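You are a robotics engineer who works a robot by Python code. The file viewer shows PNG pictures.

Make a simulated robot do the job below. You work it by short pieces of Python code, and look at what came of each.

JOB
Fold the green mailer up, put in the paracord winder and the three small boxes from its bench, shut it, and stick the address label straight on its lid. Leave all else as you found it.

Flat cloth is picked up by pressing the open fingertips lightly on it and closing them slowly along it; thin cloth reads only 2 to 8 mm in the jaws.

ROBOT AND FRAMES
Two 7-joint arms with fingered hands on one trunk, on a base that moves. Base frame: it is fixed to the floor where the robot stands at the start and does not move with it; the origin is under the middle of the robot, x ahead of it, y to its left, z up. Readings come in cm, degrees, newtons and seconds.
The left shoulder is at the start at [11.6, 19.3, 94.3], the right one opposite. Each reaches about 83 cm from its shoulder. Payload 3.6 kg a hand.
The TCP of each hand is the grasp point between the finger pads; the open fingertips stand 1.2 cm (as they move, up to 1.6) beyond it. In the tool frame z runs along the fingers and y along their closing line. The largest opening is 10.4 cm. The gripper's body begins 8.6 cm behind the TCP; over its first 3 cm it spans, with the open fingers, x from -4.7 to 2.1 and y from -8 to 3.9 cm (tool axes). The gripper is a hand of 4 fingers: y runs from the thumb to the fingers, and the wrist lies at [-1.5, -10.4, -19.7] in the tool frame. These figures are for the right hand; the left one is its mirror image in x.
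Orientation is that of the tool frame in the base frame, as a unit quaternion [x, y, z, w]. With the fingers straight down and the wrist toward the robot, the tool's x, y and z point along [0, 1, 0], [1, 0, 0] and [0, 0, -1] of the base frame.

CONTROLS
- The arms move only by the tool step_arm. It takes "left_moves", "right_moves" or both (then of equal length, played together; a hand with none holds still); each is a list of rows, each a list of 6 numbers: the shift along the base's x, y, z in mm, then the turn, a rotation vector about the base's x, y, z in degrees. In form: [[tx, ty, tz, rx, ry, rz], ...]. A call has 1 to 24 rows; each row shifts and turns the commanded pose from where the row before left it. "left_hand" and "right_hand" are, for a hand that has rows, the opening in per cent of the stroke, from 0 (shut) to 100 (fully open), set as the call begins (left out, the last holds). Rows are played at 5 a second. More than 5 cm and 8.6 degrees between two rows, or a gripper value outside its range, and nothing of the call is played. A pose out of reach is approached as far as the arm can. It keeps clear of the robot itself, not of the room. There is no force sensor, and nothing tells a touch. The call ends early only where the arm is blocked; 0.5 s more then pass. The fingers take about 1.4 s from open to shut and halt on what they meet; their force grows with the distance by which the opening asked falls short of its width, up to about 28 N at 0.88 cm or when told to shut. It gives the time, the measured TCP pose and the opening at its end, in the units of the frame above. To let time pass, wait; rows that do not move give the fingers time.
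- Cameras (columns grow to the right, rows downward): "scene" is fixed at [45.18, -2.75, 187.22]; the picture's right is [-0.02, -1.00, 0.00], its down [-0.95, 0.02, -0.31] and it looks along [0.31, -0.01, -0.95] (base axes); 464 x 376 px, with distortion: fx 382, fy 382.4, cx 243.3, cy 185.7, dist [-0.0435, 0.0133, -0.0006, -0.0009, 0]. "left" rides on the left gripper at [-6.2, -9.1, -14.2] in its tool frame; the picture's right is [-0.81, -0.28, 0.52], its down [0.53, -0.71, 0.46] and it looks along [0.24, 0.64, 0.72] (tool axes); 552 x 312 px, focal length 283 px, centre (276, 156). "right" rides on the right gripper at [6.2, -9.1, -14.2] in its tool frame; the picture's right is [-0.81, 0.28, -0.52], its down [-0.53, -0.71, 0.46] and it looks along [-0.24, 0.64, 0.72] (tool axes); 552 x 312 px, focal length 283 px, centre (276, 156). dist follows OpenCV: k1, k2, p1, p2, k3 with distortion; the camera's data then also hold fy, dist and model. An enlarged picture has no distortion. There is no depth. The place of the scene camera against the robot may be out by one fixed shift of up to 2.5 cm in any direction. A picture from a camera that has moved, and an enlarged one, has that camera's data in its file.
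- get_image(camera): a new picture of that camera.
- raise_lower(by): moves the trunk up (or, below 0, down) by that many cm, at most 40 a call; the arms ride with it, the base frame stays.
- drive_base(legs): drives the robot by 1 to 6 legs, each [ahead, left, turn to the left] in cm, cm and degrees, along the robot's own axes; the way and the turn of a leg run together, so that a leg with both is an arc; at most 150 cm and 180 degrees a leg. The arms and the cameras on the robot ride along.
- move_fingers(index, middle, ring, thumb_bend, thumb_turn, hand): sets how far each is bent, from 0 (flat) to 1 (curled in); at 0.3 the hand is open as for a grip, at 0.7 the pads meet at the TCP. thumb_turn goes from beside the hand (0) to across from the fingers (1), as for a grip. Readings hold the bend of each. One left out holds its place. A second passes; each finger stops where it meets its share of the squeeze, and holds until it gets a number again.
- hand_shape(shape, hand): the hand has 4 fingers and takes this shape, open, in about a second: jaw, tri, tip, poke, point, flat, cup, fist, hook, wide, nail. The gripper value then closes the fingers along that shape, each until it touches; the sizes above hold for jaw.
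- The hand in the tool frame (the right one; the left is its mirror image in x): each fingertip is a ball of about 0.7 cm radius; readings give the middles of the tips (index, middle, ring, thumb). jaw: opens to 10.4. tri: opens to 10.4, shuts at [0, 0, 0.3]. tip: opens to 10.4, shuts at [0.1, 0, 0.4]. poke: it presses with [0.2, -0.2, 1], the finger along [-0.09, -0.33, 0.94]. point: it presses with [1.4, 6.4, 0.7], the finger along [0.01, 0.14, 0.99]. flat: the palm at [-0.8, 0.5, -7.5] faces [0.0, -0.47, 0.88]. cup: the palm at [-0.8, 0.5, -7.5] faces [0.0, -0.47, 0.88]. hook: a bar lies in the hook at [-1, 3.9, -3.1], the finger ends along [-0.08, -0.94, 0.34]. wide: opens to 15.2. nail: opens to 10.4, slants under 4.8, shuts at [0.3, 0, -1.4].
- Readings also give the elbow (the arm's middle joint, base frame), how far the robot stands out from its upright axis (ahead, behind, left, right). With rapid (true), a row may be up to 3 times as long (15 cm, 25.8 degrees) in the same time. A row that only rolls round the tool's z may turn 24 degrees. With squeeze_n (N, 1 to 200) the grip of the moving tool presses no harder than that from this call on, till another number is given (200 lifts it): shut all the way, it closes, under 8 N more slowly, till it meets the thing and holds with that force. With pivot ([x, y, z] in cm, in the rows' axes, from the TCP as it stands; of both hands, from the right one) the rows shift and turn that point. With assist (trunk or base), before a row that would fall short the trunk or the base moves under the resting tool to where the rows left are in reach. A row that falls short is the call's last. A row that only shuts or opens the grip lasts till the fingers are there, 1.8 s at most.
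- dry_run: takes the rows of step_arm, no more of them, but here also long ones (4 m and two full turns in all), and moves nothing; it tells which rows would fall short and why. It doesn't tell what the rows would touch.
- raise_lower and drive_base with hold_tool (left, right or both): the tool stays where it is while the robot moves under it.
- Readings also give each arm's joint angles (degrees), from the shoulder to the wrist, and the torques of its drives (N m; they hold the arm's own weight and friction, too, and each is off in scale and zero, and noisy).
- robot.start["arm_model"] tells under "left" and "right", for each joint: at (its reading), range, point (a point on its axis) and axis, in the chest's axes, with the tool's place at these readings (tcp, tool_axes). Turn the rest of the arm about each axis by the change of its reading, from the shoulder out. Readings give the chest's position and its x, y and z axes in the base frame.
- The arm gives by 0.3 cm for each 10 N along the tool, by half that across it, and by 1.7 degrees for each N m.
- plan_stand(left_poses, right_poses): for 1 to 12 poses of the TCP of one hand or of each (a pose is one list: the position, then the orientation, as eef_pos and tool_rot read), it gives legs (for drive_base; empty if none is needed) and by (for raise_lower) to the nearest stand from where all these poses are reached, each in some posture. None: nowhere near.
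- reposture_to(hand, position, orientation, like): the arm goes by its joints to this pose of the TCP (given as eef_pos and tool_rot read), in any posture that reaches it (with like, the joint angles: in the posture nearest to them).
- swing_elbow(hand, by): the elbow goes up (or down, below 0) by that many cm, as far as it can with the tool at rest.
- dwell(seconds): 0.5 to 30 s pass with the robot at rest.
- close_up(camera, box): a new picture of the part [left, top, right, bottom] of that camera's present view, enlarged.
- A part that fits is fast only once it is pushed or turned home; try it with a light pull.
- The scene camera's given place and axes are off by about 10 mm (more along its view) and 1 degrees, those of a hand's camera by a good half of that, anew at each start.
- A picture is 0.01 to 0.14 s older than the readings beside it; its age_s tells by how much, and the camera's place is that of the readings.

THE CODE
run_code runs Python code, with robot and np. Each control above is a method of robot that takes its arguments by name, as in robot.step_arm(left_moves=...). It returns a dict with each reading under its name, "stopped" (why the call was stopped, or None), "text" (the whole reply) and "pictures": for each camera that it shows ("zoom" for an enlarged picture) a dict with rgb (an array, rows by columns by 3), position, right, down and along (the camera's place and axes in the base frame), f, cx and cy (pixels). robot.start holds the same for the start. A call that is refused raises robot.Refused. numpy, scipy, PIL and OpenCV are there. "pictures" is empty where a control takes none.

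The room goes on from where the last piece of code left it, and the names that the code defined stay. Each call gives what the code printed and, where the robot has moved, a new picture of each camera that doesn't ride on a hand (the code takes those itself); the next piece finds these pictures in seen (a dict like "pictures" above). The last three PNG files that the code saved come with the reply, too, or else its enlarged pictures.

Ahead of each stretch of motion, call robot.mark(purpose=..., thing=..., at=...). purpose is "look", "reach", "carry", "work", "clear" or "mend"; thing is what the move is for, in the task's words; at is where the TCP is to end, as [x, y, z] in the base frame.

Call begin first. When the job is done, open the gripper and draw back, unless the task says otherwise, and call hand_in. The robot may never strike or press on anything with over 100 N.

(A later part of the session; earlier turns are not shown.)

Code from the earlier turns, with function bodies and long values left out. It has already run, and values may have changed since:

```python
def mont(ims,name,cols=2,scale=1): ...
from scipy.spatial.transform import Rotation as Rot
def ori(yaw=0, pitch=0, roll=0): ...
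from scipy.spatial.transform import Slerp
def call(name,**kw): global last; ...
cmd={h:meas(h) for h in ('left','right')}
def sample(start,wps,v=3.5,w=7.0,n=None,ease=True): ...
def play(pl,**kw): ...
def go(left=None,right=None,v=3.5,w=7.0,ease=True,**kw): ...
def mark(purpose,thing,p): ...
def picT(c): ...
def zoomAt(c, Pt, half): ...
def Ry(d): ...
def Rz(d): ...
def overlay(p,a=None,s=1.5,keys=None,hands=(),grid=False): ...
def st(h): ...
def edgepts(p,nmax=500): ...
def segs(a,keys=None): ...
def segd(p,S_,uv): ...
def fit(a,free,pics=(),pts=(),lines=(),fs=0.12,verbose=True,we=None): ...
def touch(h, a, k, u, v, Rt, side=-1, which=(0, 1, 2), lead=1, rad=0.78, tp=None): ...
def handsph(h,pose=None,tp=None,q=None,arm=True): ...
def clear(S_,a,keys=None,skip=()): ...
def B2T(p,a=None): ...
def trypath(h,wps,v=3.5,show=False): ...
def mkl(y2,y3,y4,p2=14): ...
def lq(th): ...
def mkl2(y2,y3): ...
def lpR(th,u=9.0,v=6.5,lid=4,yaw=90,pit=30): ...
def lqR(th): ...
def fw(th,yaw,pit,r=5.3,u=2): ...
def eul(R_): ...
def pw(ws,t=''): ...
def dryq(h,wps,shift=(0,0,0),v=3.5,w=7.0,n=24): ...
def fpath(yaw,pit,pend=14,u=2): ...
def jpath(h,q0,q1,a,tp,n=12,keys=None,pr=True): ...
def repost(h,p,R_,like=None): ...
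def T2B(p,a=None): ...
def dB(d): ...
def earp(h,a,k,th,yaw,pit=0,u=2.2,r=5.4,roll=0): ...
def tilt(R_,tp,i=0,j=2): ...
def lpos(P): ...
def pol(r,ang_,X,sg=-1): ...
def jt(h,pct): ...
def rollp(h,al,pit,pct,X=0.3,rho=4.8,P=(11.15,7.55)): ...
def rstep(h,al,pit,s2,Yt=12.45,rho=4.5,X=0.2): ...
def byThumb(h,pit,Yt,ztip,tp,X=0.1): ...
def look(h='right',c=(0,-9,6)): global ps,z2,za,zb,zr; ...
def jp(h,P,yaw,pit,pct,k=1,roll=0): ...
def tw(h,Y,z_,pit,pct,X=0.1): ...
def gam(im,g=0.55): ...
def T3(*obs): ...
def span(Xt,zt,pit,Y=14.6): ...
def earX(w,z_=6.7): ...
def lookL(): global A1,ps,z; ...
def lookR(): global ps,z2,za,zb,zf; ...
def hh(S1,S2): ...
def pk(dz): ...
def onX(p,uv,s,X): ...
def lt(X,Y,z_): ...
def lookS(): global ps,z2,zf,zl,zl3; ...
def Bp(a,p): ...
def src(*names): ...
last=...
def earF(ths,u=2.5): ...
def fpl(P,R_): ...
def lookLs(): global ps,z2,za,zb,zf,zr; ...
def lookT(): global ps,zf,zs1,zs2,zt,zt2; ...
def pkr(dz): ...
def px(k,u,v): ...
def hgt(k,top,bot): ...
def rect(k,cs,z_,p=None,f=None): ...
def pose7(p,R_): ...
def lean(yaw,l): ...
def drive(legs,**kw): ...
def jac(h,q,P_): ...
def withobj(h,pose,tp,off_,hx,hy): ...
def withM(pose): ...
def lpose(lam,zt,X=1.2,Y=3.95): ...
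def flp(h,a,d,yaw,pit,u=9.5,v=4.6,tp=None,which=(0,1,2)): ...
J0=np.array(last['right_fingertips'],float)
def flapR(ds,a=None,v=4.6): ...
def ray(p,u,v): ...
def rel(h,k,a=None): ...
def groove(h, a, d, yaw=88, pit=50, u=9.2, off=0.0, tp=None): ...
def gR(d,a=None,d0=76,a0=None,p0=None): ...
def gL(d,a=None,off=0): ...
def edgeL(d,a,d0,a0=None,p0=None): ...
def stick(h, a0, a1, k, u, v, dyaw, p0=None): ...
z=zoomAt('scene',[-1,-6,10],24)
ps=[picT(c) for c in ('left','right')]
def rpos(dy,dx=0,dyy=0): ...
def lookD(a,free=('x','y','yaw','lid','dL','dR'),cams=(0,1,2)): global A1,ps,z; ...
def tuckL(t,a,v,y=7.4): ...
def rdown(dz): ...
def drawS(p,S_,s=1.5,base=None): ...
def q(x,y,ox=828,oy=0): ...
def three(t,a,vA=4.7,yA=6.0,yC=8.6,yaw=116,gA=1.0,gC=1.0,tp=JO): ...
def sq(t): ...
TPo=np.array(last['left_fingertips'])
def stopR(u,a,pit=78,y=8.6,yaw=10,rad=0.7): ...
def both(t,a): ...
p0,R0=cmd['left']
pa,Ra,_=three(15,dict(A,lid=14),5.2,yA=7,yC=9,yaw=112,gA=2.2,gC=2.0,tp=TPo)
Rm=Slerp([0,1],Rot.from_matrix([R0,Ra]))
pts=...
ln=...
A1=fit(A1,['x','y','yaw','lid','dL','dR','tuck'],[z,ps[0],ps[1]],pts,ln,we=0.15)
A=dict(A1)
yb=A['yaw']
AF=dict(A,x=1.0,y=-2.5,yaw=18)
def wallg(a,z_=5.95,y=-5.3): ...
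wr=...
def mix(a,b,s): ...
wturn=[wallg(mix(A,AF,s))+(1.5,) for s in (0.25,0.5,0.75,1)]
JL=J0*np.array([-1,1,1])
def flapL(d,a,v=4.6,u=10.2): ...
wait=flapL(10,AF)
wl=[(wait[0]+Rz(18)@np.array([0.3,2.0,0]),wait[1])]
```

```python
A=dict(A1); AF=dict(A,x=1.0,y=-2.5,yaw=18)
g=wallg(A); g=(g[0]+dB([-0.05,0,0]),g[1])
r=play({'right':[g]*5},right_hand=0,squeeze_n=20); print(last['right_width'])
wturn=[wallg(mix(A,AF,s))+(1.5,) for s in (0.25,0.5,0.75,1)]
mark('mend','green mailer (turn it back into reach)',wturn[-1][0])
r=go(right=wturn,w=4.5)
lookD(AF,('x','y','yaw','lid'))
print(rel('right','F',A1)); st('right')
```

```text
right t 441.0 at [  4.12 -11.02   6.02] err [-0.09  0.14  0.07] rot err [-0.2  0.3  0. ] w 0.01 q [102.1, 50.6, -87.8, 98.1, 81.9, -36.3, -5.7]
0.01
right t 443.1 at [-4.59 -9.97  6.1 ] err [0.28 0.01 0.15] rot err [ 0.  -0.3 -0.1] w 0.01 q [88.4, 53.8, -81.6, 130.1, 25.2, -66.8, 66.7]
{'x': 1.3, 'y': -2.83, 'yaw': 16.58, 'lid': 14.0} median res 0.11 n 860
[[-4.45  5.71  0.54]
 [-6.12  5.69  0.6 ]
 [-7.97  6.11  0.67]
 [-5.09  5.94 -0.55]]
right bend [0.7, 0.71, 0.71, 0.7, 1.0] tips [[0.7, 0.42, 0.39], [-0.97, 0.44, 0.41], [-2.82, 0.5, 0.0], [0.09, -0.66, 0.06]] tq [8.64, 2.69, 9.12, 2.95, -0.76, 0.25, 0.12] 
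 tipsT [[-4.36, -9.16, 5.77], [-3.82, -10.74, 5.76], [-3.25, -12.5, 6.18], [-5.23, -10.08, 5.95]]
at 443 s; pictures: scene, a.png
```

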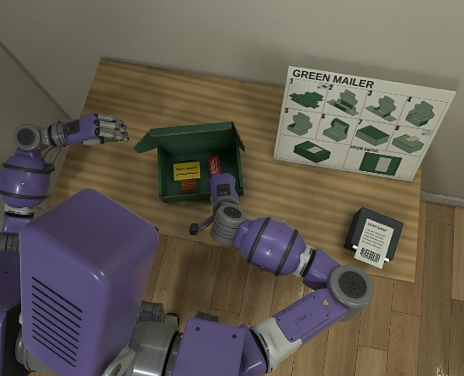

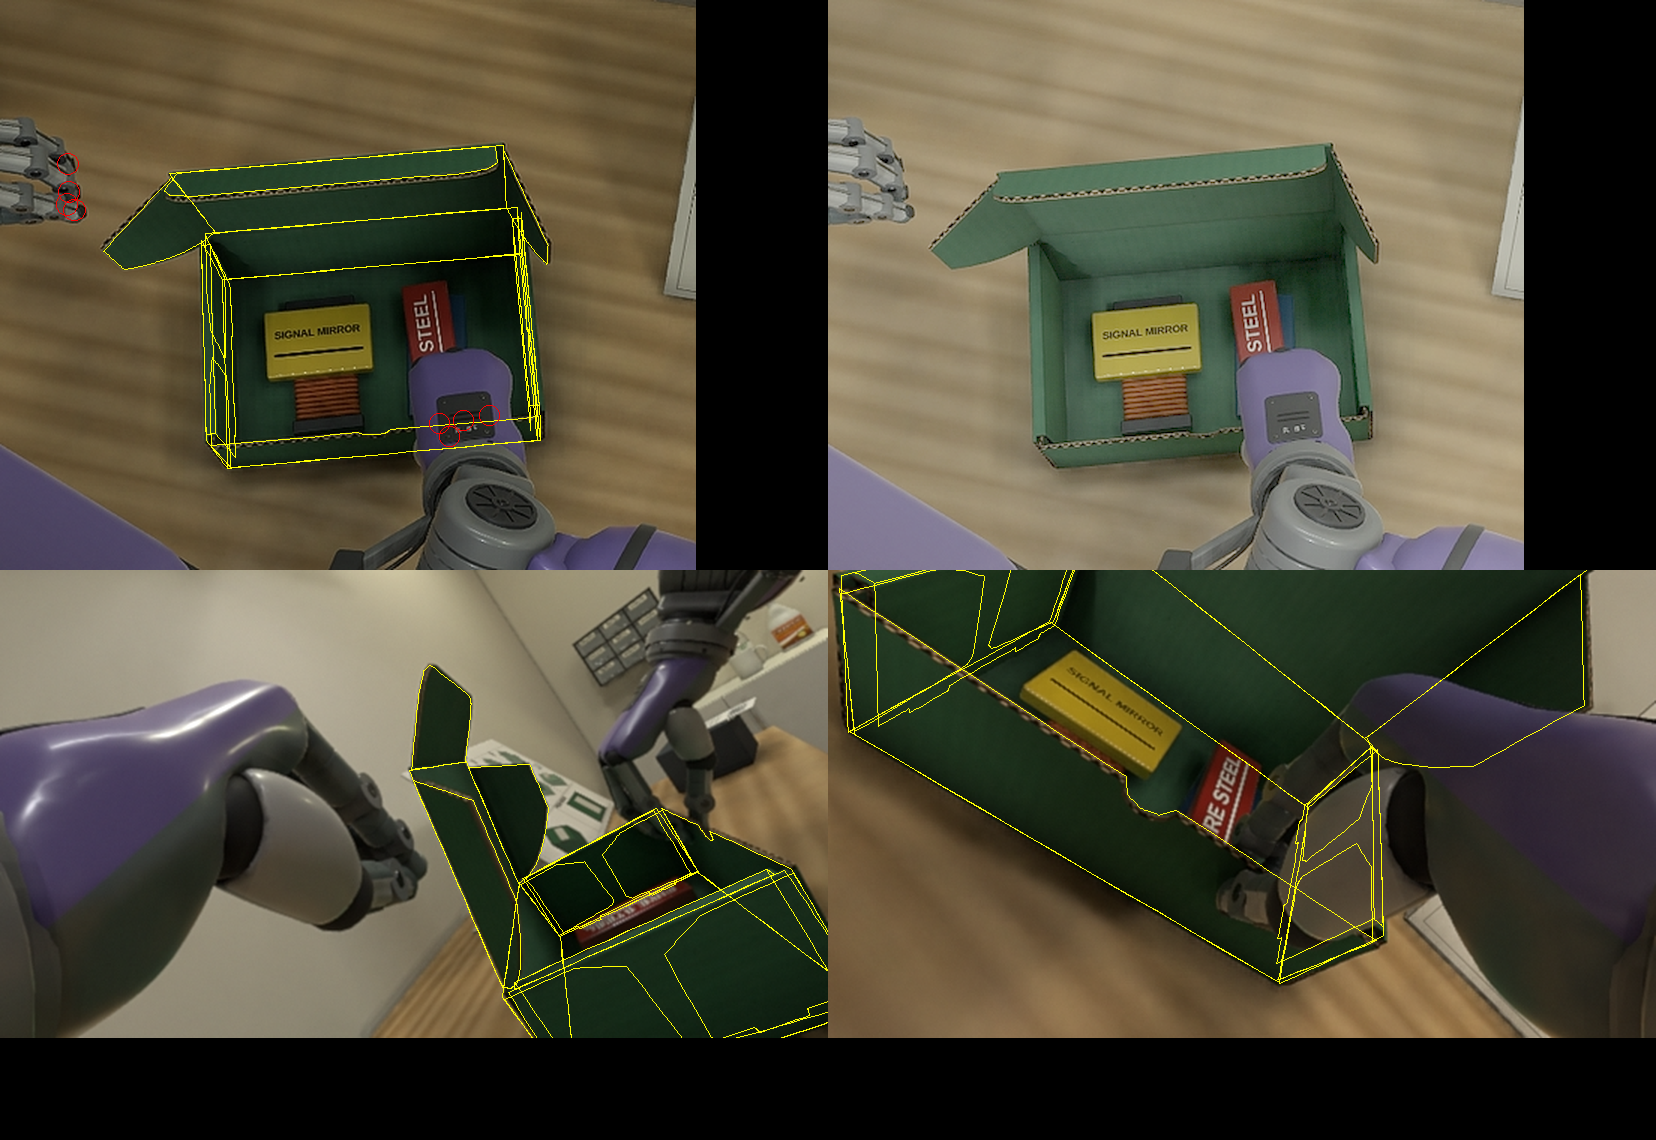

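```python
A=dict(A1); yb=A['yaw']; JLn=np.array(last['left_fingertips']); print(JLn)
def fL(d,a,v=4.3,u=10.6):
    return touch('left',dict(a,dL=d),'dL',u,v,ori(a['yaw']-np.interp(d,[30,60,98],[92,84,73]),50),side=-1,lead=0,tp=JL,rad=0.92)
def fR(d,a,v=2.9,u=11.0):
    return touch('right',dict(a,dR=d),'dR',u,v,ori(a['yaw']+np.interp(d,[65,104],[70,68]),50),side=-1,lead=0,tp=J0,rad=0.92)
a5=dict(A,lid=12.5)
wl=[fL(28,A,4.6)+(2.5,),fL(38,A,4.6)+(1,),fL(50,a5,4.5)+(1,),fL(62,a5,4.4)+(1,)]
p0,R0=cmd['right']
pr0=fR(52,a5)
wr=[(p0+[0,0,4.0],ori(yb+2,10),2.2),(B2T([-7.5,-12,14]),ori(yb+32,28)),(B2T([-2.5,-16.5,17]),ori(yb+60,44)),(pr0[0]+dB([-0.8,-1.8,0]),pr0[1],2.5),pr0+(1.5,)]
sqz=[(fL(dl,a5),fR(dr,a5)) for dl,dr in ((70,72),(80,84),(90,95),(99,104))]
drag=[(fL(99,dict(A,lid=c),u=u),fR(104,dict(A,lid=c),u=u+0.4)) for c,u in ((20,10.3),(30,10.0),(40,9.9),(50,9.9),(60,10.0))]
print(dryq('left',wl+[s_[0] for s_ in sqz+drag])); print(dryq('right',wr+[s_[1] for s_ in sqz+drag])); Q=trypath('right',wr+[s_[1] for s_ in sqz+drag])
for ps1,q_ in zip(sample(cmd['right'],wr),trypath('right',wr)):
    print(T2B(ps1[0]).round(1),clear(handsph('right',ps1,tp=J0,q=q_),dict(a5,dR=68))[:2],(ps1[0]+ps1[1]@np.array([-1.5,-10.4,-19.7])).round(0))
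for (l_,r_),c in zip(drag,(20,30,40,50,60)):
    b=dict(A,lid=c,dL=99,dR=104); print(c,T2B(l_[0]).round(1),T2B(r_[0]).round(1),clear(handsph('left',l_,tp=JL,arm=False),b)[:3],clear(handsph('right',r_,tp=J0,arm=False),b)[:3])
```

```text
[[-0.5   0.42  0.38]
 [ 0.92  0.13  0.21]
 [ 2.77  0.49  0.07]
 [ 0.07 -0.07  0.11]]
every row is in reach
every row is in reach
right n 20 maxerr 0.3 at 7 maxstep [15.  9. 18. 23. 41. 13. 45.] min [ 71.  28. -88.  29.  26. -92. -95.] max [100.  77. -42. 134. 147. -15.  66.] end [ 71.  41. -42.  63. 143. -76. -94.]
right n 17 maxerr 0.4 at 7 maxstep [11. 10. 15. 20. 40. 12. 44.] min [ 74.  28. -88.  29.  26. -92. -95.] max [100.  77. -48. 134. 146. -16.  66.] end [ 95.  28. -48.  30. 141. -91. -94.]
[-8.  -5.1  7. ] [(-0.5, 'F', 'f1'), (2.3, 'iR', 'f2')] [-17. -16.  25.]
[-8.  -5.1  9.2] [(0.9, 'F', 'f0'), (2.8, 'iR', 'f2')] [-17. -16.  27.]
[-7.9 -5.9 10.4] [(2.2, 'F', 'thumb'), (3.0, 'iR', 'f2')] [-17. -18.  27.]
[-7.8 -7.3 11.2] [(2.9, 'F', 'thumb'), (3.1, 'iR', 'f2')] [-17. -21.  27.]
[-7.7 -8.6 12. ] [(3.7, 'F', 'thumb'), (3.7, 'iR', 'f1')] [-16. -24.  27.]
[ -7.6 -10.   12.8] [(4.3, 'iR', 'thumb'), (4.3, 'sR', 'thumb')] [-15. -27.  27.]
[ -7.5 -11.3  13.6] [(4.9, 'dR', 'f2'), (5.0, 'iR', 'thumb')] [-14. -30.  27.]
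[ -7.  -12.5  14.3] [(4.6, 'dR', 'f2'), (5.8, 'iR', 'thumb')] [-12. -32.  26.]
[ -5.9 -13.4  14.9] [(4.0, 'dR', 'f2'), (6.6, 'oR', 'thumb')] [-10. -35.  26.]
[ -4.9 -14.4  15.6] [(3.7, 'dR', 'f2'), (7.5, 'oR', 'thumb')] [ -7. -37.  25.]
[ -3.8 -15.3  16.2] [(3.5, 'dR', 'f1'), (8.2, 'tuck', 'f1')] [ -4. -38.  25.]
[ -2.7 -16.3  16.9] [(3.5, 'dR', 'f1'), (8.0, 'tuck', 'f1')] [ -1. -40.  24.]
[ -0.7 -16.3  17.2] [(2.4, 'dR', 'f0'), (6.9, 'tuck', 'f1')] [  3. -40.  24.]
[  1.7 -15.9  17.5] [(1.6, 'dR', 'f0'), (5.8, 'lid', 'f1')] [  6. -39.  23.]
[  4.1 -15.6  17.8] [(2.2, 'dR', 'f0'), (4.5, 'lid', 'f0')] [ 10. -38.  23.]
[  5.  -14.4  17.8] [(1.5, 'dR', 'f0'), (3.0, 'lid', 'f0')] [ 10. -37.  23.]
[  5.3 -13.8  17.8] [(1.0, 'dR', 'f0'), (2.3, 'lid', 'f0')] [ 10. -36.  23.]
20 [ 1.5 11.5 15.9] [  2.7 -11.5  16.7] [(0.2, 'dL', 'f0'), (1.3, 'lid', 'f2'), (1.6, 'tuck', 'f1')] [(0.2, 'dR', 'f0'), (0.7, 'lid', 'f1'), (1.1, 'tuck', 'f1')]
30 [ 0.2 11.5 14.3] [  1.2 -11.5  15.3] [(0.2, 'dL', 'f0'), (0.9, 'lid', 'f1'), (1.5, 'tuck', 'f1')] [(0.2, 'dR', 'f0'), (0.5, 'lid', 'f1'), (1.1, 'tuck', 'f1')]
40 [-0.8 11.5 12.7] [ -0.  -11.5  13.8] [(0.2, 'dL', 'f0'), (0.6, 'lid', 'f1'), (1.7, 'tuck', 'f1')] [(0.2, 'dR', 'f0'), (0.5, 'lid', 'f1'), (1.5, 'tuck', 'f1')]
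50 [-1.6 11.5 11. ] [ -1.  -11.5  12.3] [(0.2, 'dL', 'f0'), (0.5, 'lid', 'f1'), (2.1, 'tuck', 'f1')] [(0.2, 'dR', 'f0'), (0.5, 'lid', 'f1'), (1.4, 'tuck', 'f0')]
60 [-2.2 11.5  9.3] [ -1.9 -11.5  10.6] [(0.2, 'dL', 'f0'), (0.5, 'lid', 'f1'), (0.6, 'oL', 'thumb')] [(0.2, 'dR', 'f0'), (0.5, 'lid', 'f1'), (1.5, 'tuck', 'f0')]
at 443 s; pictures: scene
```

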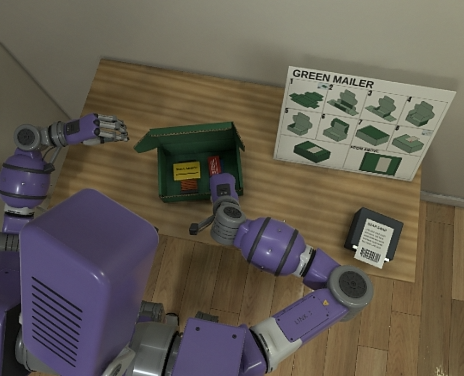

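```python
def fR(d,a,v=3.0,u=11.0):
    return touch('right',dict(a,dR=d),'dR',u,v,ori(a['yaw']+57,46),side=-1,lead=0,tp=J0,rad=0.92)
pr0=fR(52,a5)
wr=[(p0+[0,0,4.0],ori(yb+3,7),2.2),(B2T([-7.0,-11,13.5]),ori(yb+28,10)),(B2T([-3.0,-16,16.5]),ori(yb+50,24)),(pr0[0]+dB([-1.2,-2.0,0]),ori(yb+56,41),2.5),pr0+(1.5,)]
sqz=[(fL(dl,a5),fR(dr,a5)) for dl,dr in ((70,72),(80,84),(90,95),(99,104))]
drag=[(fL(99,dict(A,lid=c),u=u),fR(104,dict(A,lid=c),u=u+0.4)) for c,u in ((20,10.3),(30,10.0),(40,9.9),(50,9.9),(58,10.0))]
print(dryq('right',wr+[s_[1] for s_ in sqz+drag])); Q=trypath('right',wr+[s_[1] for s_ in sqz+drag])
for ps1,q_ in zip(sample(cmd['right'],wr),trypath('right',wr)):
    print(T2B(ps1[0]).round(1),clear(handsph('right',ps1,tp=J0,q=q_),dict(a5,dR=68))[:2],q_.round())
for (l_,r_),c in zip(drag,(20,30,40,50,58)):
    b=dict(A,lid=c,dL=99,dR=104); print(c,T2B(r_[0]).round(1),clear(handsph('right',r_,tp=J0,arm=False),b)[:4])
```

```text
every row is in reach
right n 18 maxerr 0.1 at 7 maxstep [ 6.  6.  6. 10. 16.  9. 21.] min [ 65.  42. -81.  63.  28. -69. -88.] max [100.  69. -41. 132. 141. -39.  66.] end [ 65.  49. -41.  80. 141. -56. -88.]
right n 15 maxerr 0.1 at 7 maxstep [ 4.  6.  6. 10. 16.  9. 20.] min [ 84.  42. -81.  63.  28. -69. -82.] max [100.  69. -47. 132. 140. -39.  66.] end [ 84.  42. -47.  63. 140. -64. -82.]
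[-8.  -5.1  7. ] [(-0.5, 'F', 'f1'), (2.3, 'iR', 'f2')] [ 90.  54. -81. 131.  28. -67.  66.]
[-8.  -5.1  9.1] [(0.9, 'F', 'f0'), (2.7, 'iR', 'f2')] [ 93.  55. -80. 132.  33. -69.  64.]
[-7.8 -6.1 10.5] [(2.3, 'F', 'f0'), (3.0, 'iR', 'f2')] [ 95.  58. -79. 131.  39. -64.  57.]
[-7.5 -7.6 11.5] [(3.2, 'F', 'thumb'), (3.3, 'iR', 'f2')] [ 97.  62. -79. 129.  47. -55.  46.]
[-7.3 -9.2 12.4] [(3.9, 'iR', 'f1'), (3.9, 'sR', 'f1')] [ 99.  65. -79. 126.  57. -48.  31.]
[ -7.  -10.8  13.4] [(3.3, 'dR', 'f2'), (4.8, 'iR', 'thumb')] [100.  68. -78. 121.  71. -43.  14.]
[ -6.1 -12.1  14.2] [(2.5, 'dR', 'f2'), (5.6, 'iR', 'f0')] [ 99.  69. -76. 116.  86. -39.  -5.]
[ -5.1 -13.4  15. ] [(2.3, 'dR', 'f2'), (6.6, 'oR', 'f0')] [ 96.  68. -71. 109. 101. -39. -25.]
[ -4.  -14.7  15.7] [(2.3, 'dR', 'f1'), (7.2, 'tuck', 'f1')] [ 92.  66. -66. 101. 115. -43. -43.]
[ -3.  -16.   16.5] [(2.8, 'dR', 'f1'), (7.1, 'tuck', 'f1')] [ 90.  63. -61.  93. 125. -50. -57.]
[ -0.6 -16.   17. ] [(1.9, 'dR', 'f0'), (5.9, 'tuck', 'f1')] [ 87.  58. -57.  84. 131. -54. -65.]
[  1.7 -15.9  17.4] [(1.6, 'dR', 'f0'), (5.1, 'lid', 'f1')] [ 86.  52. -53.  75. 135. -58. -73.]
[  3.9 -15.7  17.8] [(2.3, 'dR', 'f0'), (4.6, 'lid', 'f0')] [ 86.  46. -50.  65. 138. -63. -79.]
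[  4.6 -14.5  17.8] [(1.4, 'dR', 'f0'), (3.1, 'lid', 'f0')] [ 85.  43. -48.  64. 140. -64. -81.]
[  5.  -13.9  17.8] [(1.0, 'dR', 'f0'), (2.4, 'lid', 'f0')] [ 84.  42. -47.  63. 140. -64. -82.]
20 [  2.4 -11.5  16.7] [(0.2, 'dR', 'f0'), (0.7, 'lid', 'f1'), (1.0, 'tuck', 'f1'), (7.9, 'iR', 'thumb')]
30 [  1.  -11.5  15.3] [(0.2, 'dR', 'f0'), (0.5, 'lid', 'f1'), (1.0, 'tuck', 'f1'), (6.5, 'iR', 'thumb')]
40 [ -0.2 -11.5  13.8] [(0.2, 'dR', 'f0'), (0.5, 'lid', 'f1'), (1.2, 'tuck', 'f0'), (5.1, 'iR', 'thumb')]
50 [ -1.3 -11.5  12.2] [(0.2, 'dR', 'f0'), (0.4, 'lid', 'f0'), (1.0, 'tuck', 'f0'), (3.5, 'iR', 'thumb')]
58 [ -2.  -11.5  10.9] [(0.2, 'dR', 'f0'), (0.3, 'lid', 'f0'), (1.0, 'tuck', 'f0'), (2.2, 'iR', 'thumb')]
at 443 s; pictures: scene
```

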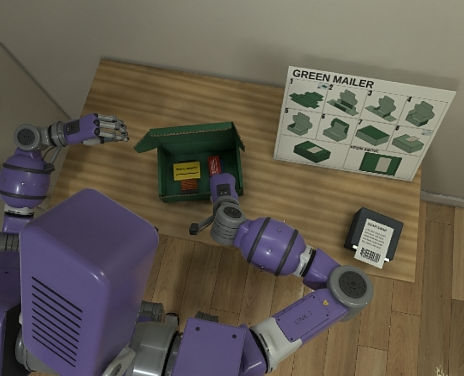

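```python
mark('work','left dust flap of the mailer',wl[-1][0])
r=go(left=wl)
lookD(dict(A,dL=60),('x','y','yaw','lid','dL'))
print(rel('left','dL',A1))
```

```text
left t 444.6 at [ 1.01 11.76 17.  ] err [ 0.11  0.06 -0.19] rot err [-0.1  0.1  0. ] w 0.0 q [49.0, 34.4, -7.6, 99.6, 109.4, -59.1, -60.1]
{'x': 1.36, 'y': -3.02, 'yaw': 16.22, 'lid': 14.62, 'dL': 59.04} median res 0.107 n 897
[[10.52  4.2  -1.18]
 [10.17  3.31 -2.29]
 [10.22  1.74 -3.34]
 [10.24  4.11 -1.92]]
at 445 s; pictures: scene, a.png
```

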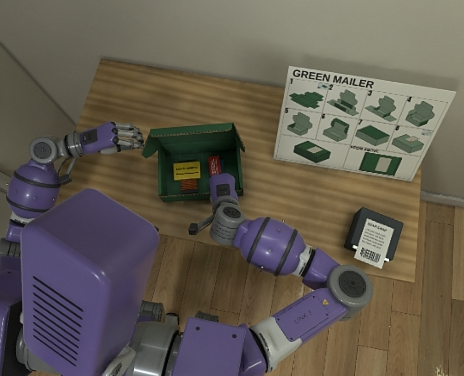

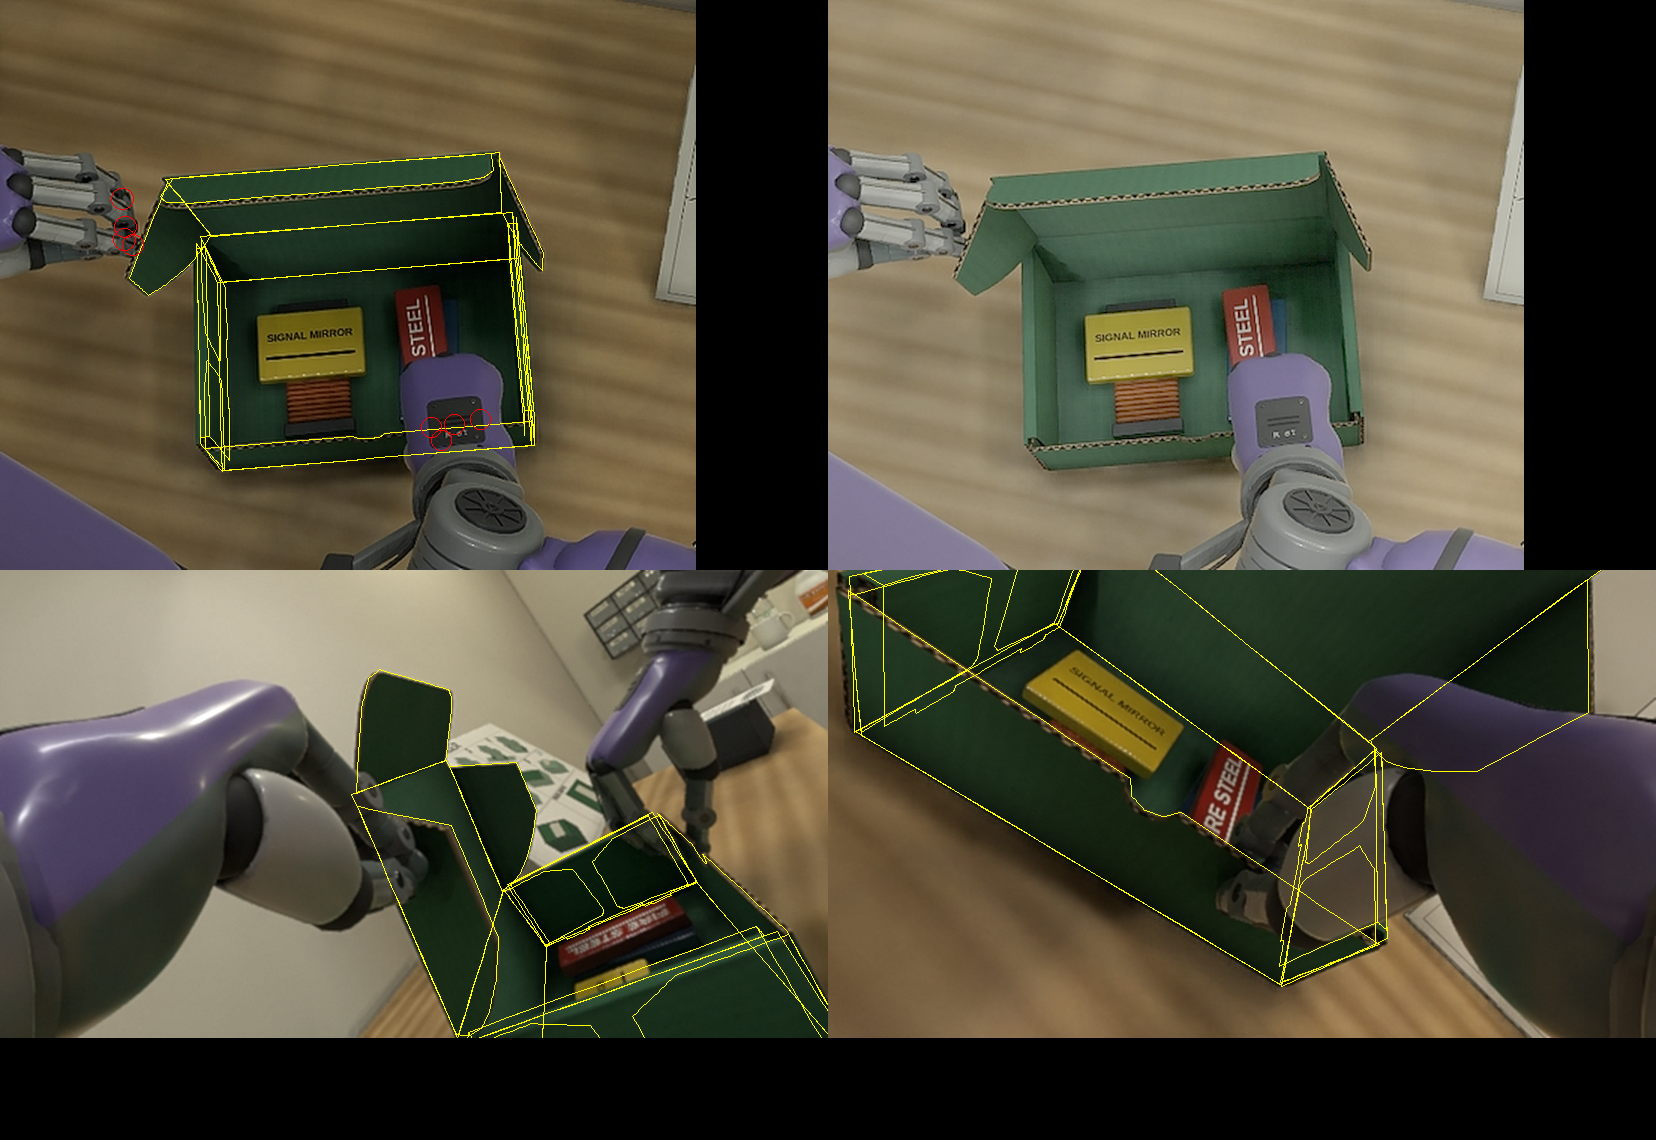

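```python
A=dict(A1); yb=A['yaw']; a5=dict(A,lid=14)
p0,R0=cmd['right']; pr0=fR(54,a5)
mark('clear','front wall of the mailer',p0+[0,0,3.5])
r=play({'right':[(p0,R0),(p0+[0,0,0.3],R0),(p0+[0,0,1.6],R0),(p0+[0,0,3.6],R0)]},right_hand=16)
wr=[(B2T([-7.0,-11,13.5]),ori(yb+28,10)),(B2T([-3.0,-16,16.5]),ori(yb+50,24)),(pr0[0]+dB([-1.2,-2.0,0]),ori(yb+56,41),2.5),pr0+(1.5,)]
mark('reach','right dust flap of the mailer',pr0[0])
r=go(right=wr,right_hand=0,squeeze_n=12)
lookD(dict(A),('x','y','yaw','lid','dL','dR'))
print(rel('left','dL',A1)); print(rel('right','dR',A1))
```

```text
right t 446.8 at [-4.87 -9.88  9.63] err [0.01 0.1  0.08] rot err [-0.2  0.1 -0.2] w 1.67 q [94.8, 54.3, -80.3, 133.3, 32.7, -70.8, 66.1]
right t 449.8 at [  9.85 -14.94  17.94] err [0.16 0.06 0.19] rot err [-0.1  0.2 -0.2] w 0.0 q [85.6, 44.4, -50.5, 65.3, 143.2, -61.5, -82.6]
{'x': 1.47, 'y': -3.05, 'yaw': 16.22, 'lid': 15.65, 'dL': 57.85, 'dR': 72.83} median res 0.138 n 900
[[10.55  4.13 -1.21]
 [10.18  3.26 -2.32]
 [10.19  1.72 -3.41]
 [10.26  4.05 -1.94]]
[[11.2   2.07 -1.81]
 [10.79  1.3  -3.27]
 [10.97  0.16 -4.72]
 [10.78  2.2  -2.81]]
at 452 s; pictures: scene, a.png
```

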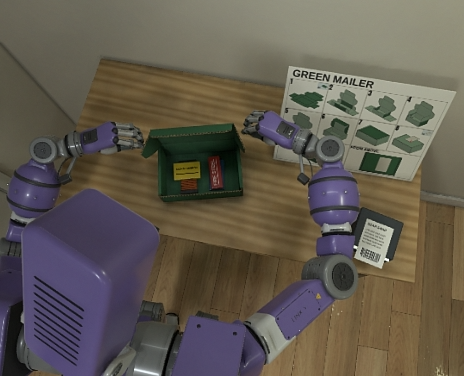

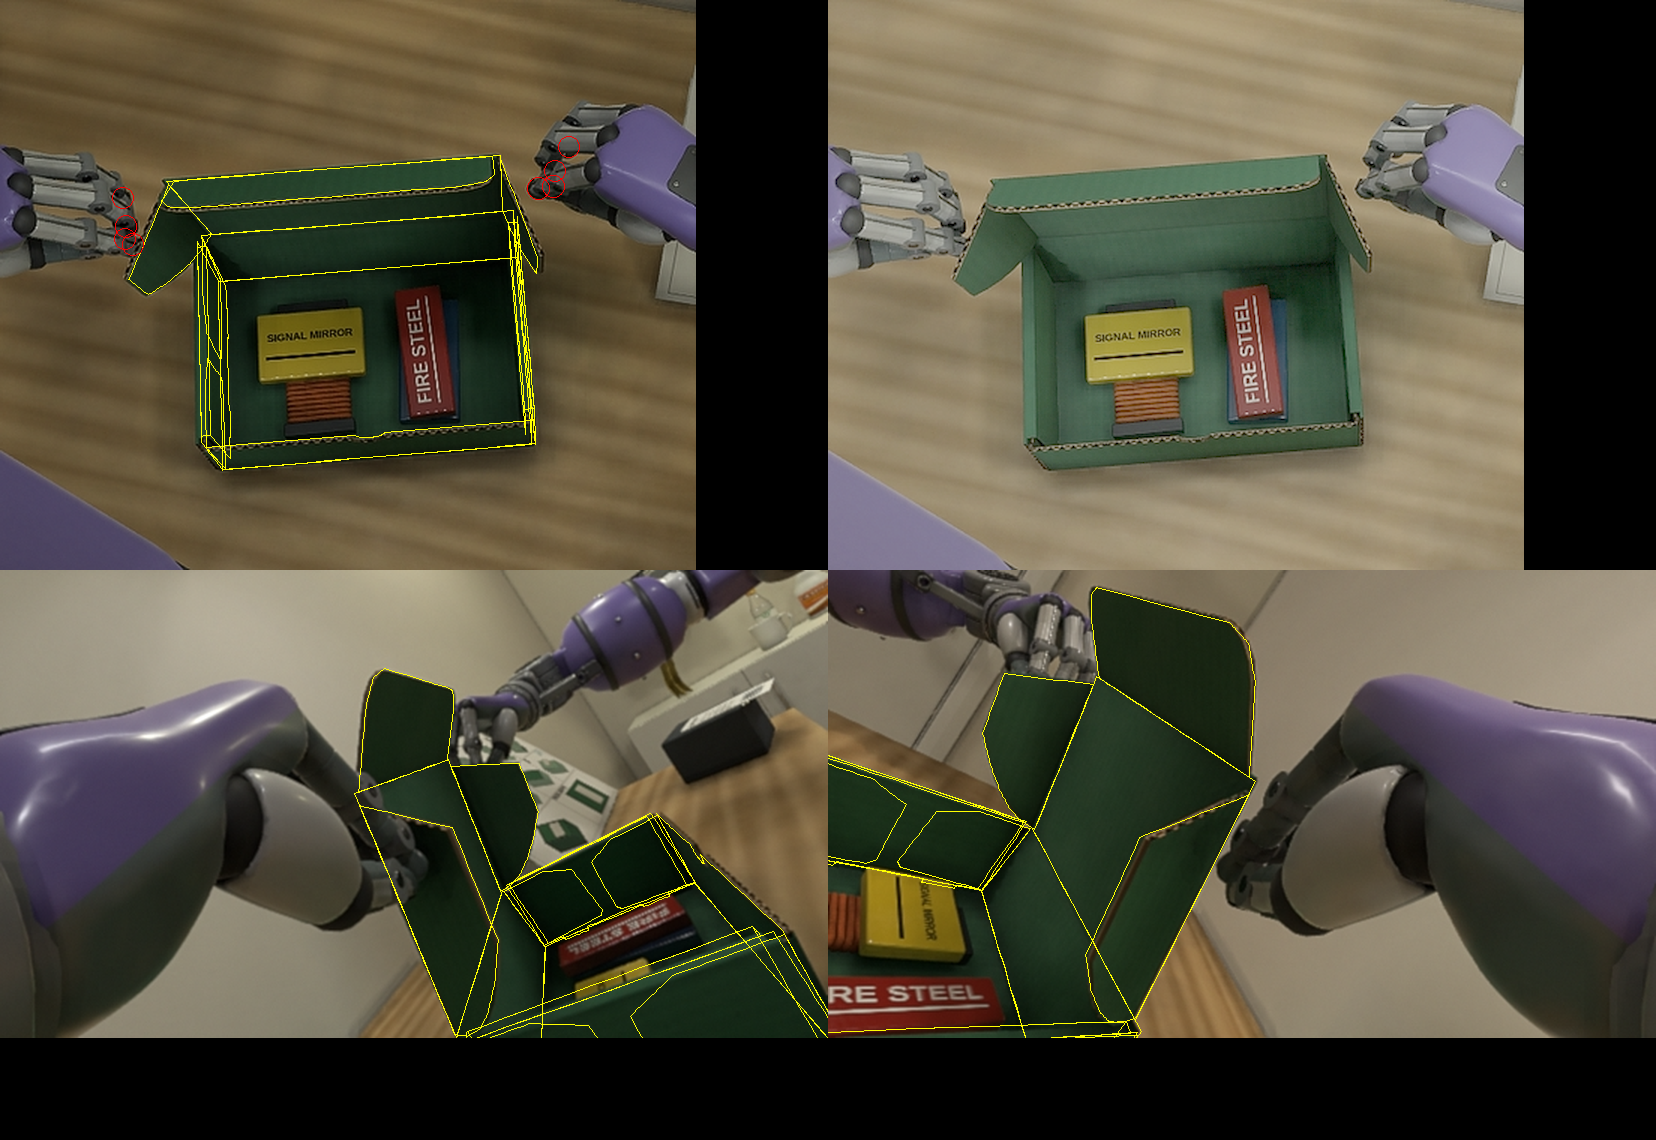

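```python
A=dict(A1,x=1.42); yb=A['yaw']; a5=dict(A,lid=14.5)
def fL(d,a,v=4.1,u=10.6): return touch('left',dict(a,dL=d),'dL',u,v,ori(a['yaw']-np.interp(d,[30,60,98],[92,84,73]),50),side=-1,lead=0,tp=JL,rad=1.08)
def fR(d,a,v=2.9,u=11.0): return touch('right',dict(a,dR=d),'dR',u,v,ori(a['yaw']+57,46),side=-1,lead=0,tp=J0,rad=1.02)
pl=[cmd['left']]*2; pr=[fR(62,a5),fR(70,a5)]
for dl,dr in ((63,75),(69,81),(75,87),(81,92),(87,97),(93,102),(98,106),(101,108)):
    pl.append(fL(dl,a5)); pr.append(fR(dr,a5))
mark('work','both dust flaps of the mailer',pr[-1][0])
r=play({'left':pl,'right':pr})
lookD(dict(a5,dL=99,dR=108),('x','y','yaw','lid','dL','dR'))
print(rel('left','dL',A1)); print(rel('right','dR',A1))
```

```text
left t 454.9 at [ 0.76  8.78 16.61] err [ 0.13  0.07 -0.28] rot err [ 0.   0.2 -0.2] w 0.0 q [43.4, 34.0, -10.4, 110.8, 95.2, -44.5, -48.1]
right t 454.9 at [  7.99 -13.12  17.62] err [ 0.14 -0.07  0.1 ] rot err [-0.2  0.3 -0.2] w 0.0 q [80.3, 45.4, -46.7, 73.7, 139.3, -57.1, -79.2]
{'x': 1.32, 'y': -2.85, 'yaw': 16.58, 'lid': 12.5, 'dL': 88.2, 'dR': 111.13} median res 0.135 n 900
[[10.02  4.52  0.05]
 [ 9.85  3.11 -0.74]
 [ 9.97  1.28 -1.2 ]
 [ 9.88  3.98 -0.67]]
[[10.92  3.12 -1.62]
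 [10.85  1.39 -2.13]
 [10.87 -0.3  -2.62]
 [10.67  2.47 -2.36]]
at 455 s; pictures: scene, a.png
```

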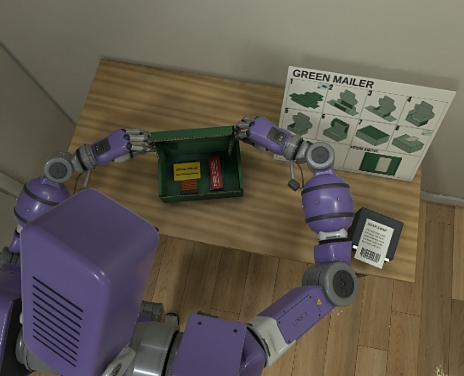

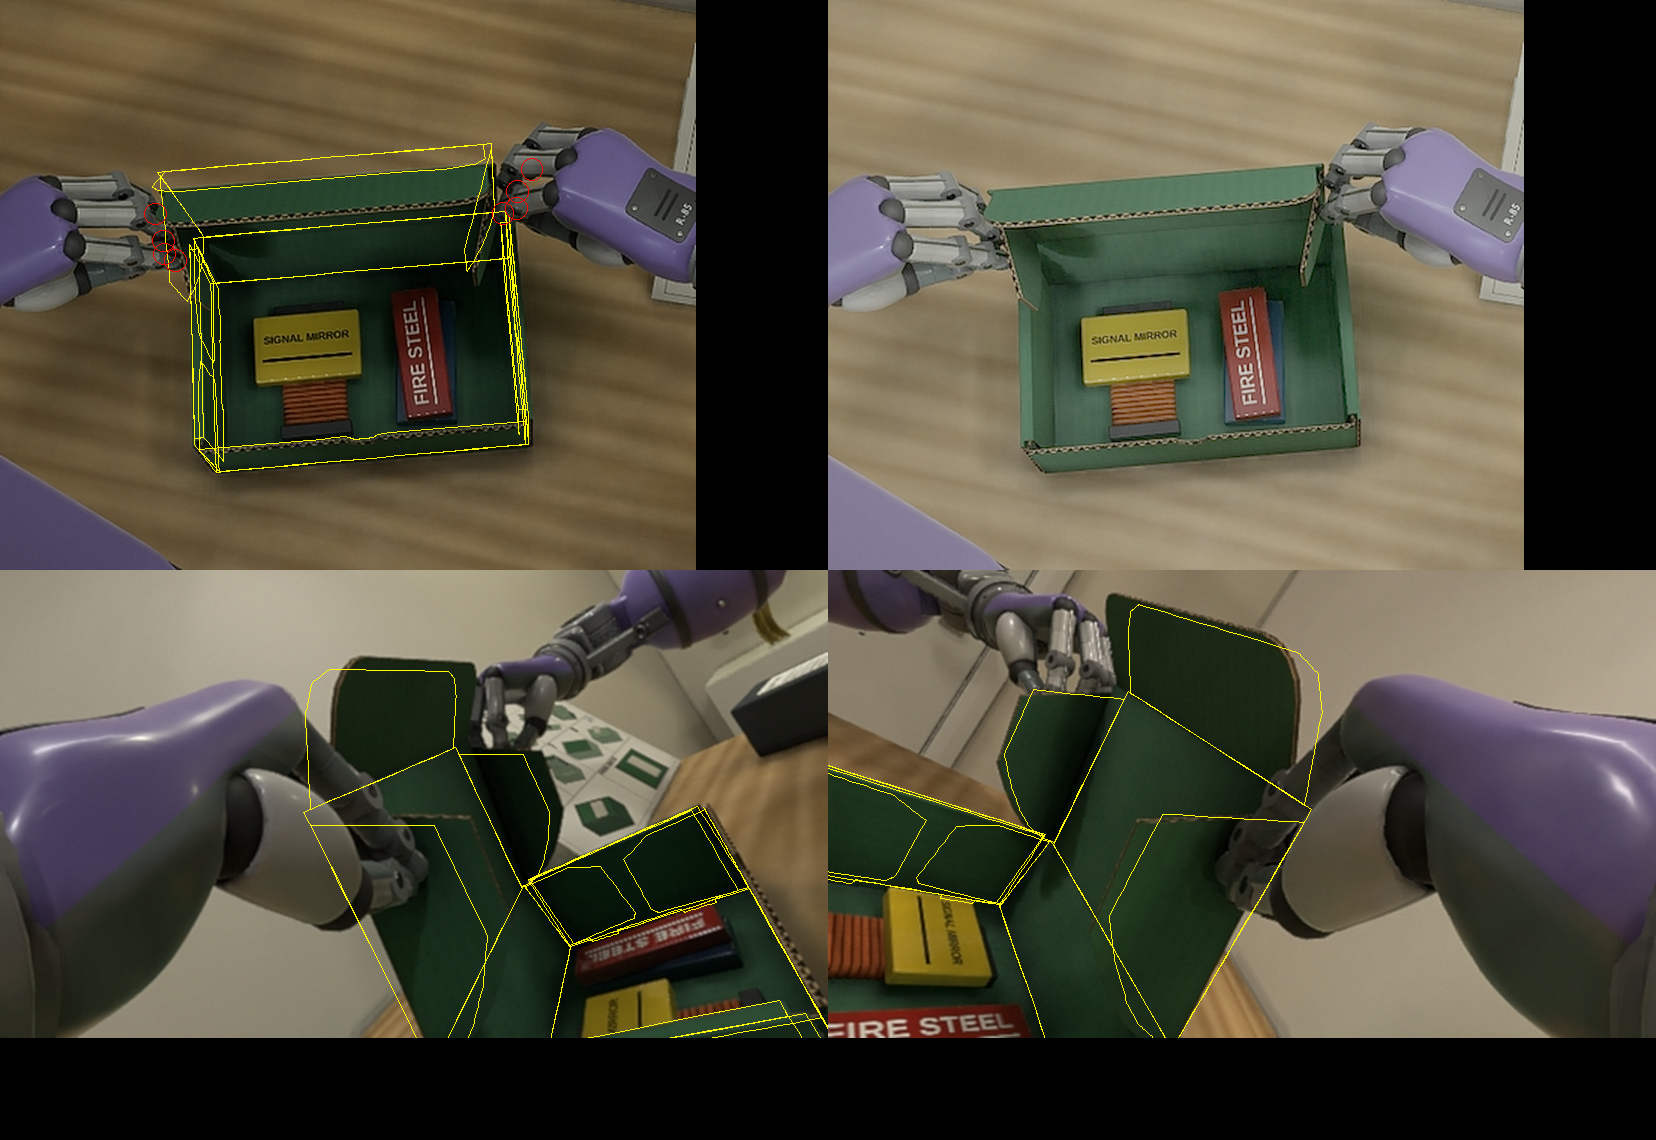

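```python
def coarse(a,pics,spec,rounds=2):
    E=[(p,edgepts(p,300)) for p in pics]; a=dict(a)
    def cost(b):
        S_=segs(b); return sum(np.log1p((segd(p,S_,uv)/0.15)**2).sum() for p,uv in E if len(uv))
    for _ in range(rounds):
        for k,(rng,stp) in spec.items():
            vals=a[k]+np.arange(-rng,rng+1e-6,stp); a[k]=float(vals[np.argmin([cost(dict(a,**{k:v})) for v in vals])])
    return a
def look2(a,spec,free=('x','y','yaw','lid','dL','dR','tuck'),half=24):
    global ps,z,A1
    ps=[picT(c) for c in ('left','right')]; z=zoomAt('scene',[a['x']+1,a['y']+1,10],half)
    A1=fit(coarse(a,[z]+ps,spec),list(free),[z]+ps)
    mont([overlay(z,A1,1.5,hands=['left','right']),gam(overlay(z,None,1.5)),overlay(ps[0],A1,1.5),overlay(ps[1],A1,1.5)],'a.png')
look2(dict(A1,lid=17,dL=98,dR=106,y=-3.05),{'lid':(3,1),'tuck':(4,2),'dL':(6,2),'dR':(6,2)})
print(rel('left','dL',A1)); print(rel('right','dR',A1))
```

```text
{'x': 1.5, 'y': -3.37, 'yaw': 16.68, 'lid': 17.88, 'dL': 108.08, 'dR': 94.0, 'tuck': 33.7} median res 0.095 n 900
[[10.4   3.18 -1.71]
 [10.1   1.61 -1.97]
 [10.04 -0.27 -1.78]
 [10.21  2.45 -2.2 ]]
[[11.21  2.49 -0.02]
 [11.    1.   -1.02]
 [10.89 -0.46 -1.99]
 [10.93  2.12 -0.92]]
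at 455 s; pictures: a.png
```

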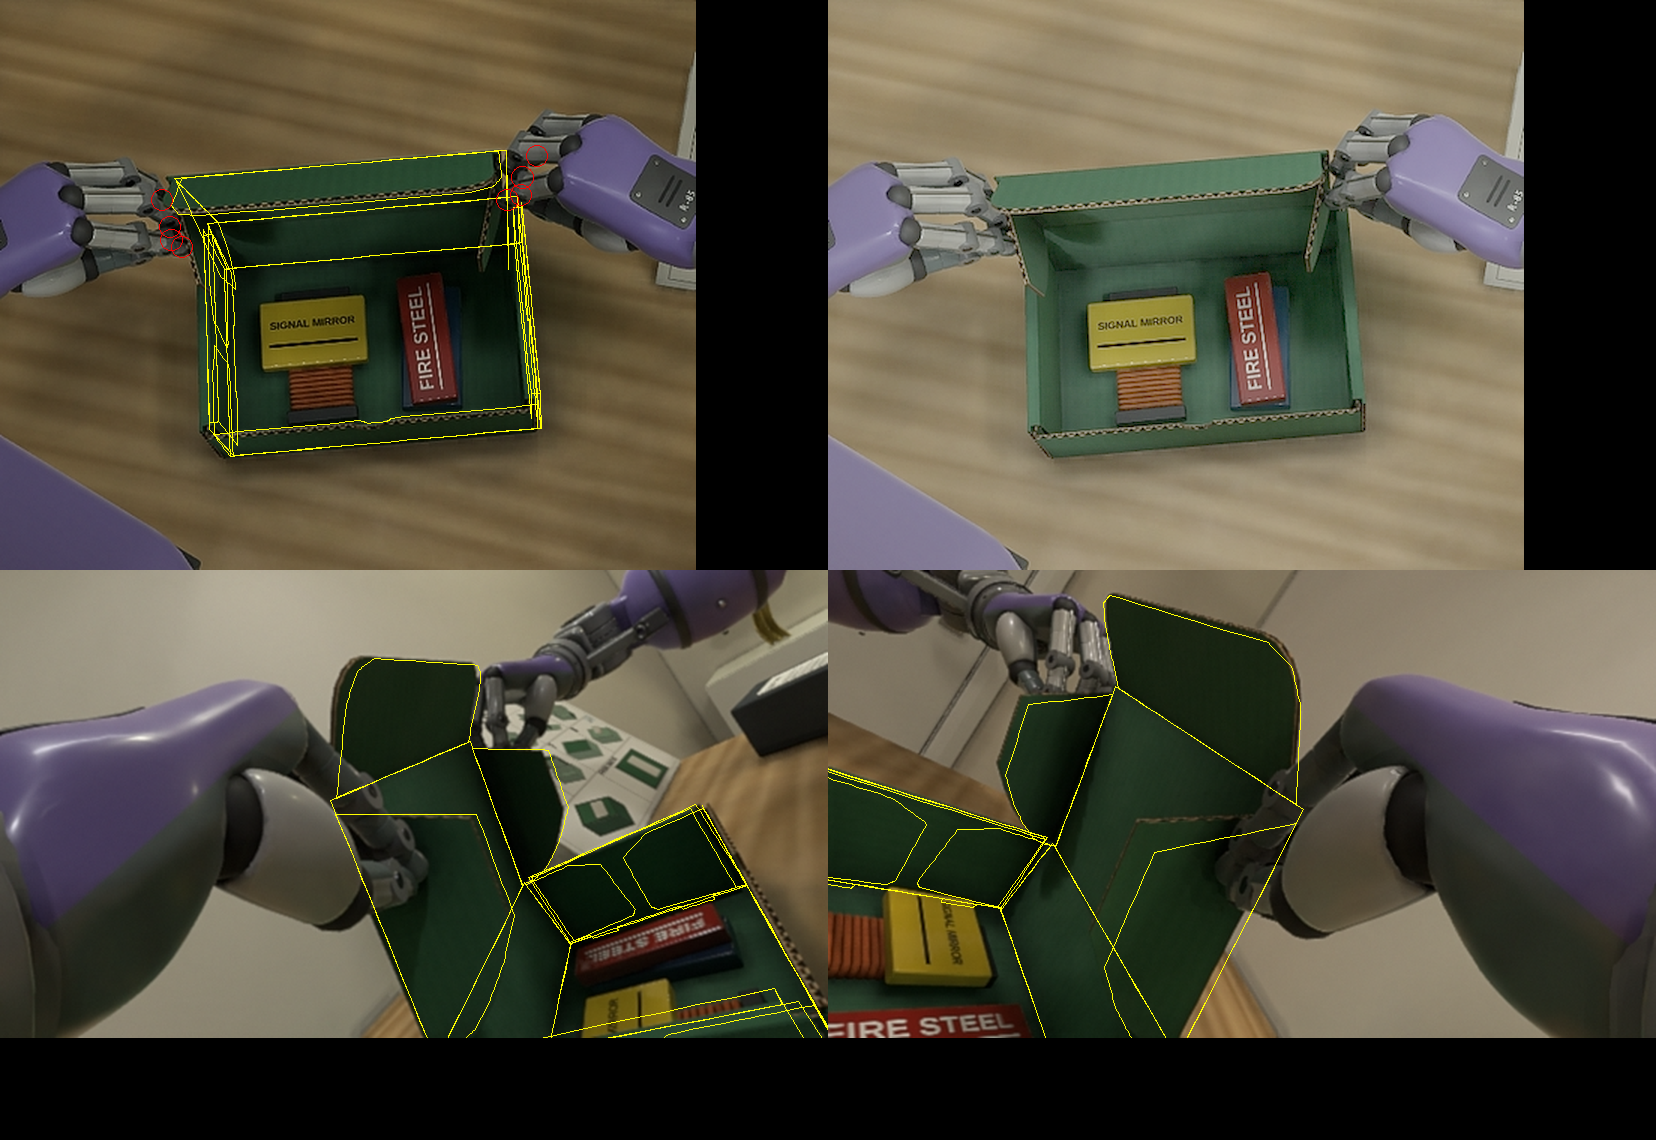

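```python
pts=[(z,q(1326,152),'lid',-10.5,14.5),(z,q(995,179),'lid',10.5,14.5),(z,q(1306,256),'dR',11.55,6.35),(z,q(1308,270),'dR',6.4,6.35),(z,q(1030,283),'dL',11.55,6.35),(z,q(1045,295),'dL',6.4,6.35),(z,q(1361,404),'F',-11.28,7.2),(z,q(1034,432),'F',11.28,7.2),
(ps[0],q(472,817,0,570),'dL',11.55,6.35),(ps[0],q(545,751,0,570),'dR',11.55,6.35),(ps[0],q(563,808,0,570),'dR',6.4,6.35),(ps[0],q(470,742,0,570),'lid',-10.5,14.5),
(ps[1],q(1139,821,828,570),'dR',11.55,6.35),(ps[1],q(1020,696,828,570),'dL',11.55,6.35),(ps[1],q(998,765,828,570),'dL',6.4,6.35),(ps[1],q(1116,686,828,570),'lid',10.5,14.5)]
ln=[(z,q(1130,199),'tuck',(-8,6.65),(8,6.65)),(z,q(1260,188),'tuck',(-8,6.65),(8,6.65))]
A1=fit(dict(A1,dL=98,dR=106,y=-3.05),['x','y','yaw','lid','dL','dR','tuck'],[],pts,ln,fs=0.3)
mont([overlay(z,A1,1.5,hands=['left','right']),gam(overlay(z,None,1.5)),overlay(ps[0],A1,1.5),overlay(ps[1],A1,1.5)],'a.png')
print(rel('left','dL',A1)); print(rel('right','dR',A1))
```

```text
{'x': 1.18, 'y': -3.01, 'yaw': 16.34, 'lid': 17.14, 'dL': 100.17, 'dR': 107.58, 'tuck': 30.08} median res 0.051 n 34
[[10.32  3.46 -0.84]
 [10.04  1.93 -1.33]
 [10.01  0.05 -1.4 ]
 [10.14  2.8  -1.43]]
[[11.12  2.18 -0.97]
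 [10.93  0.49 -1.58]
 [10.83 -1.16 -2.17]
 [10.84  1.6  -1.75]]
at 455 s; pictures: a.png
```

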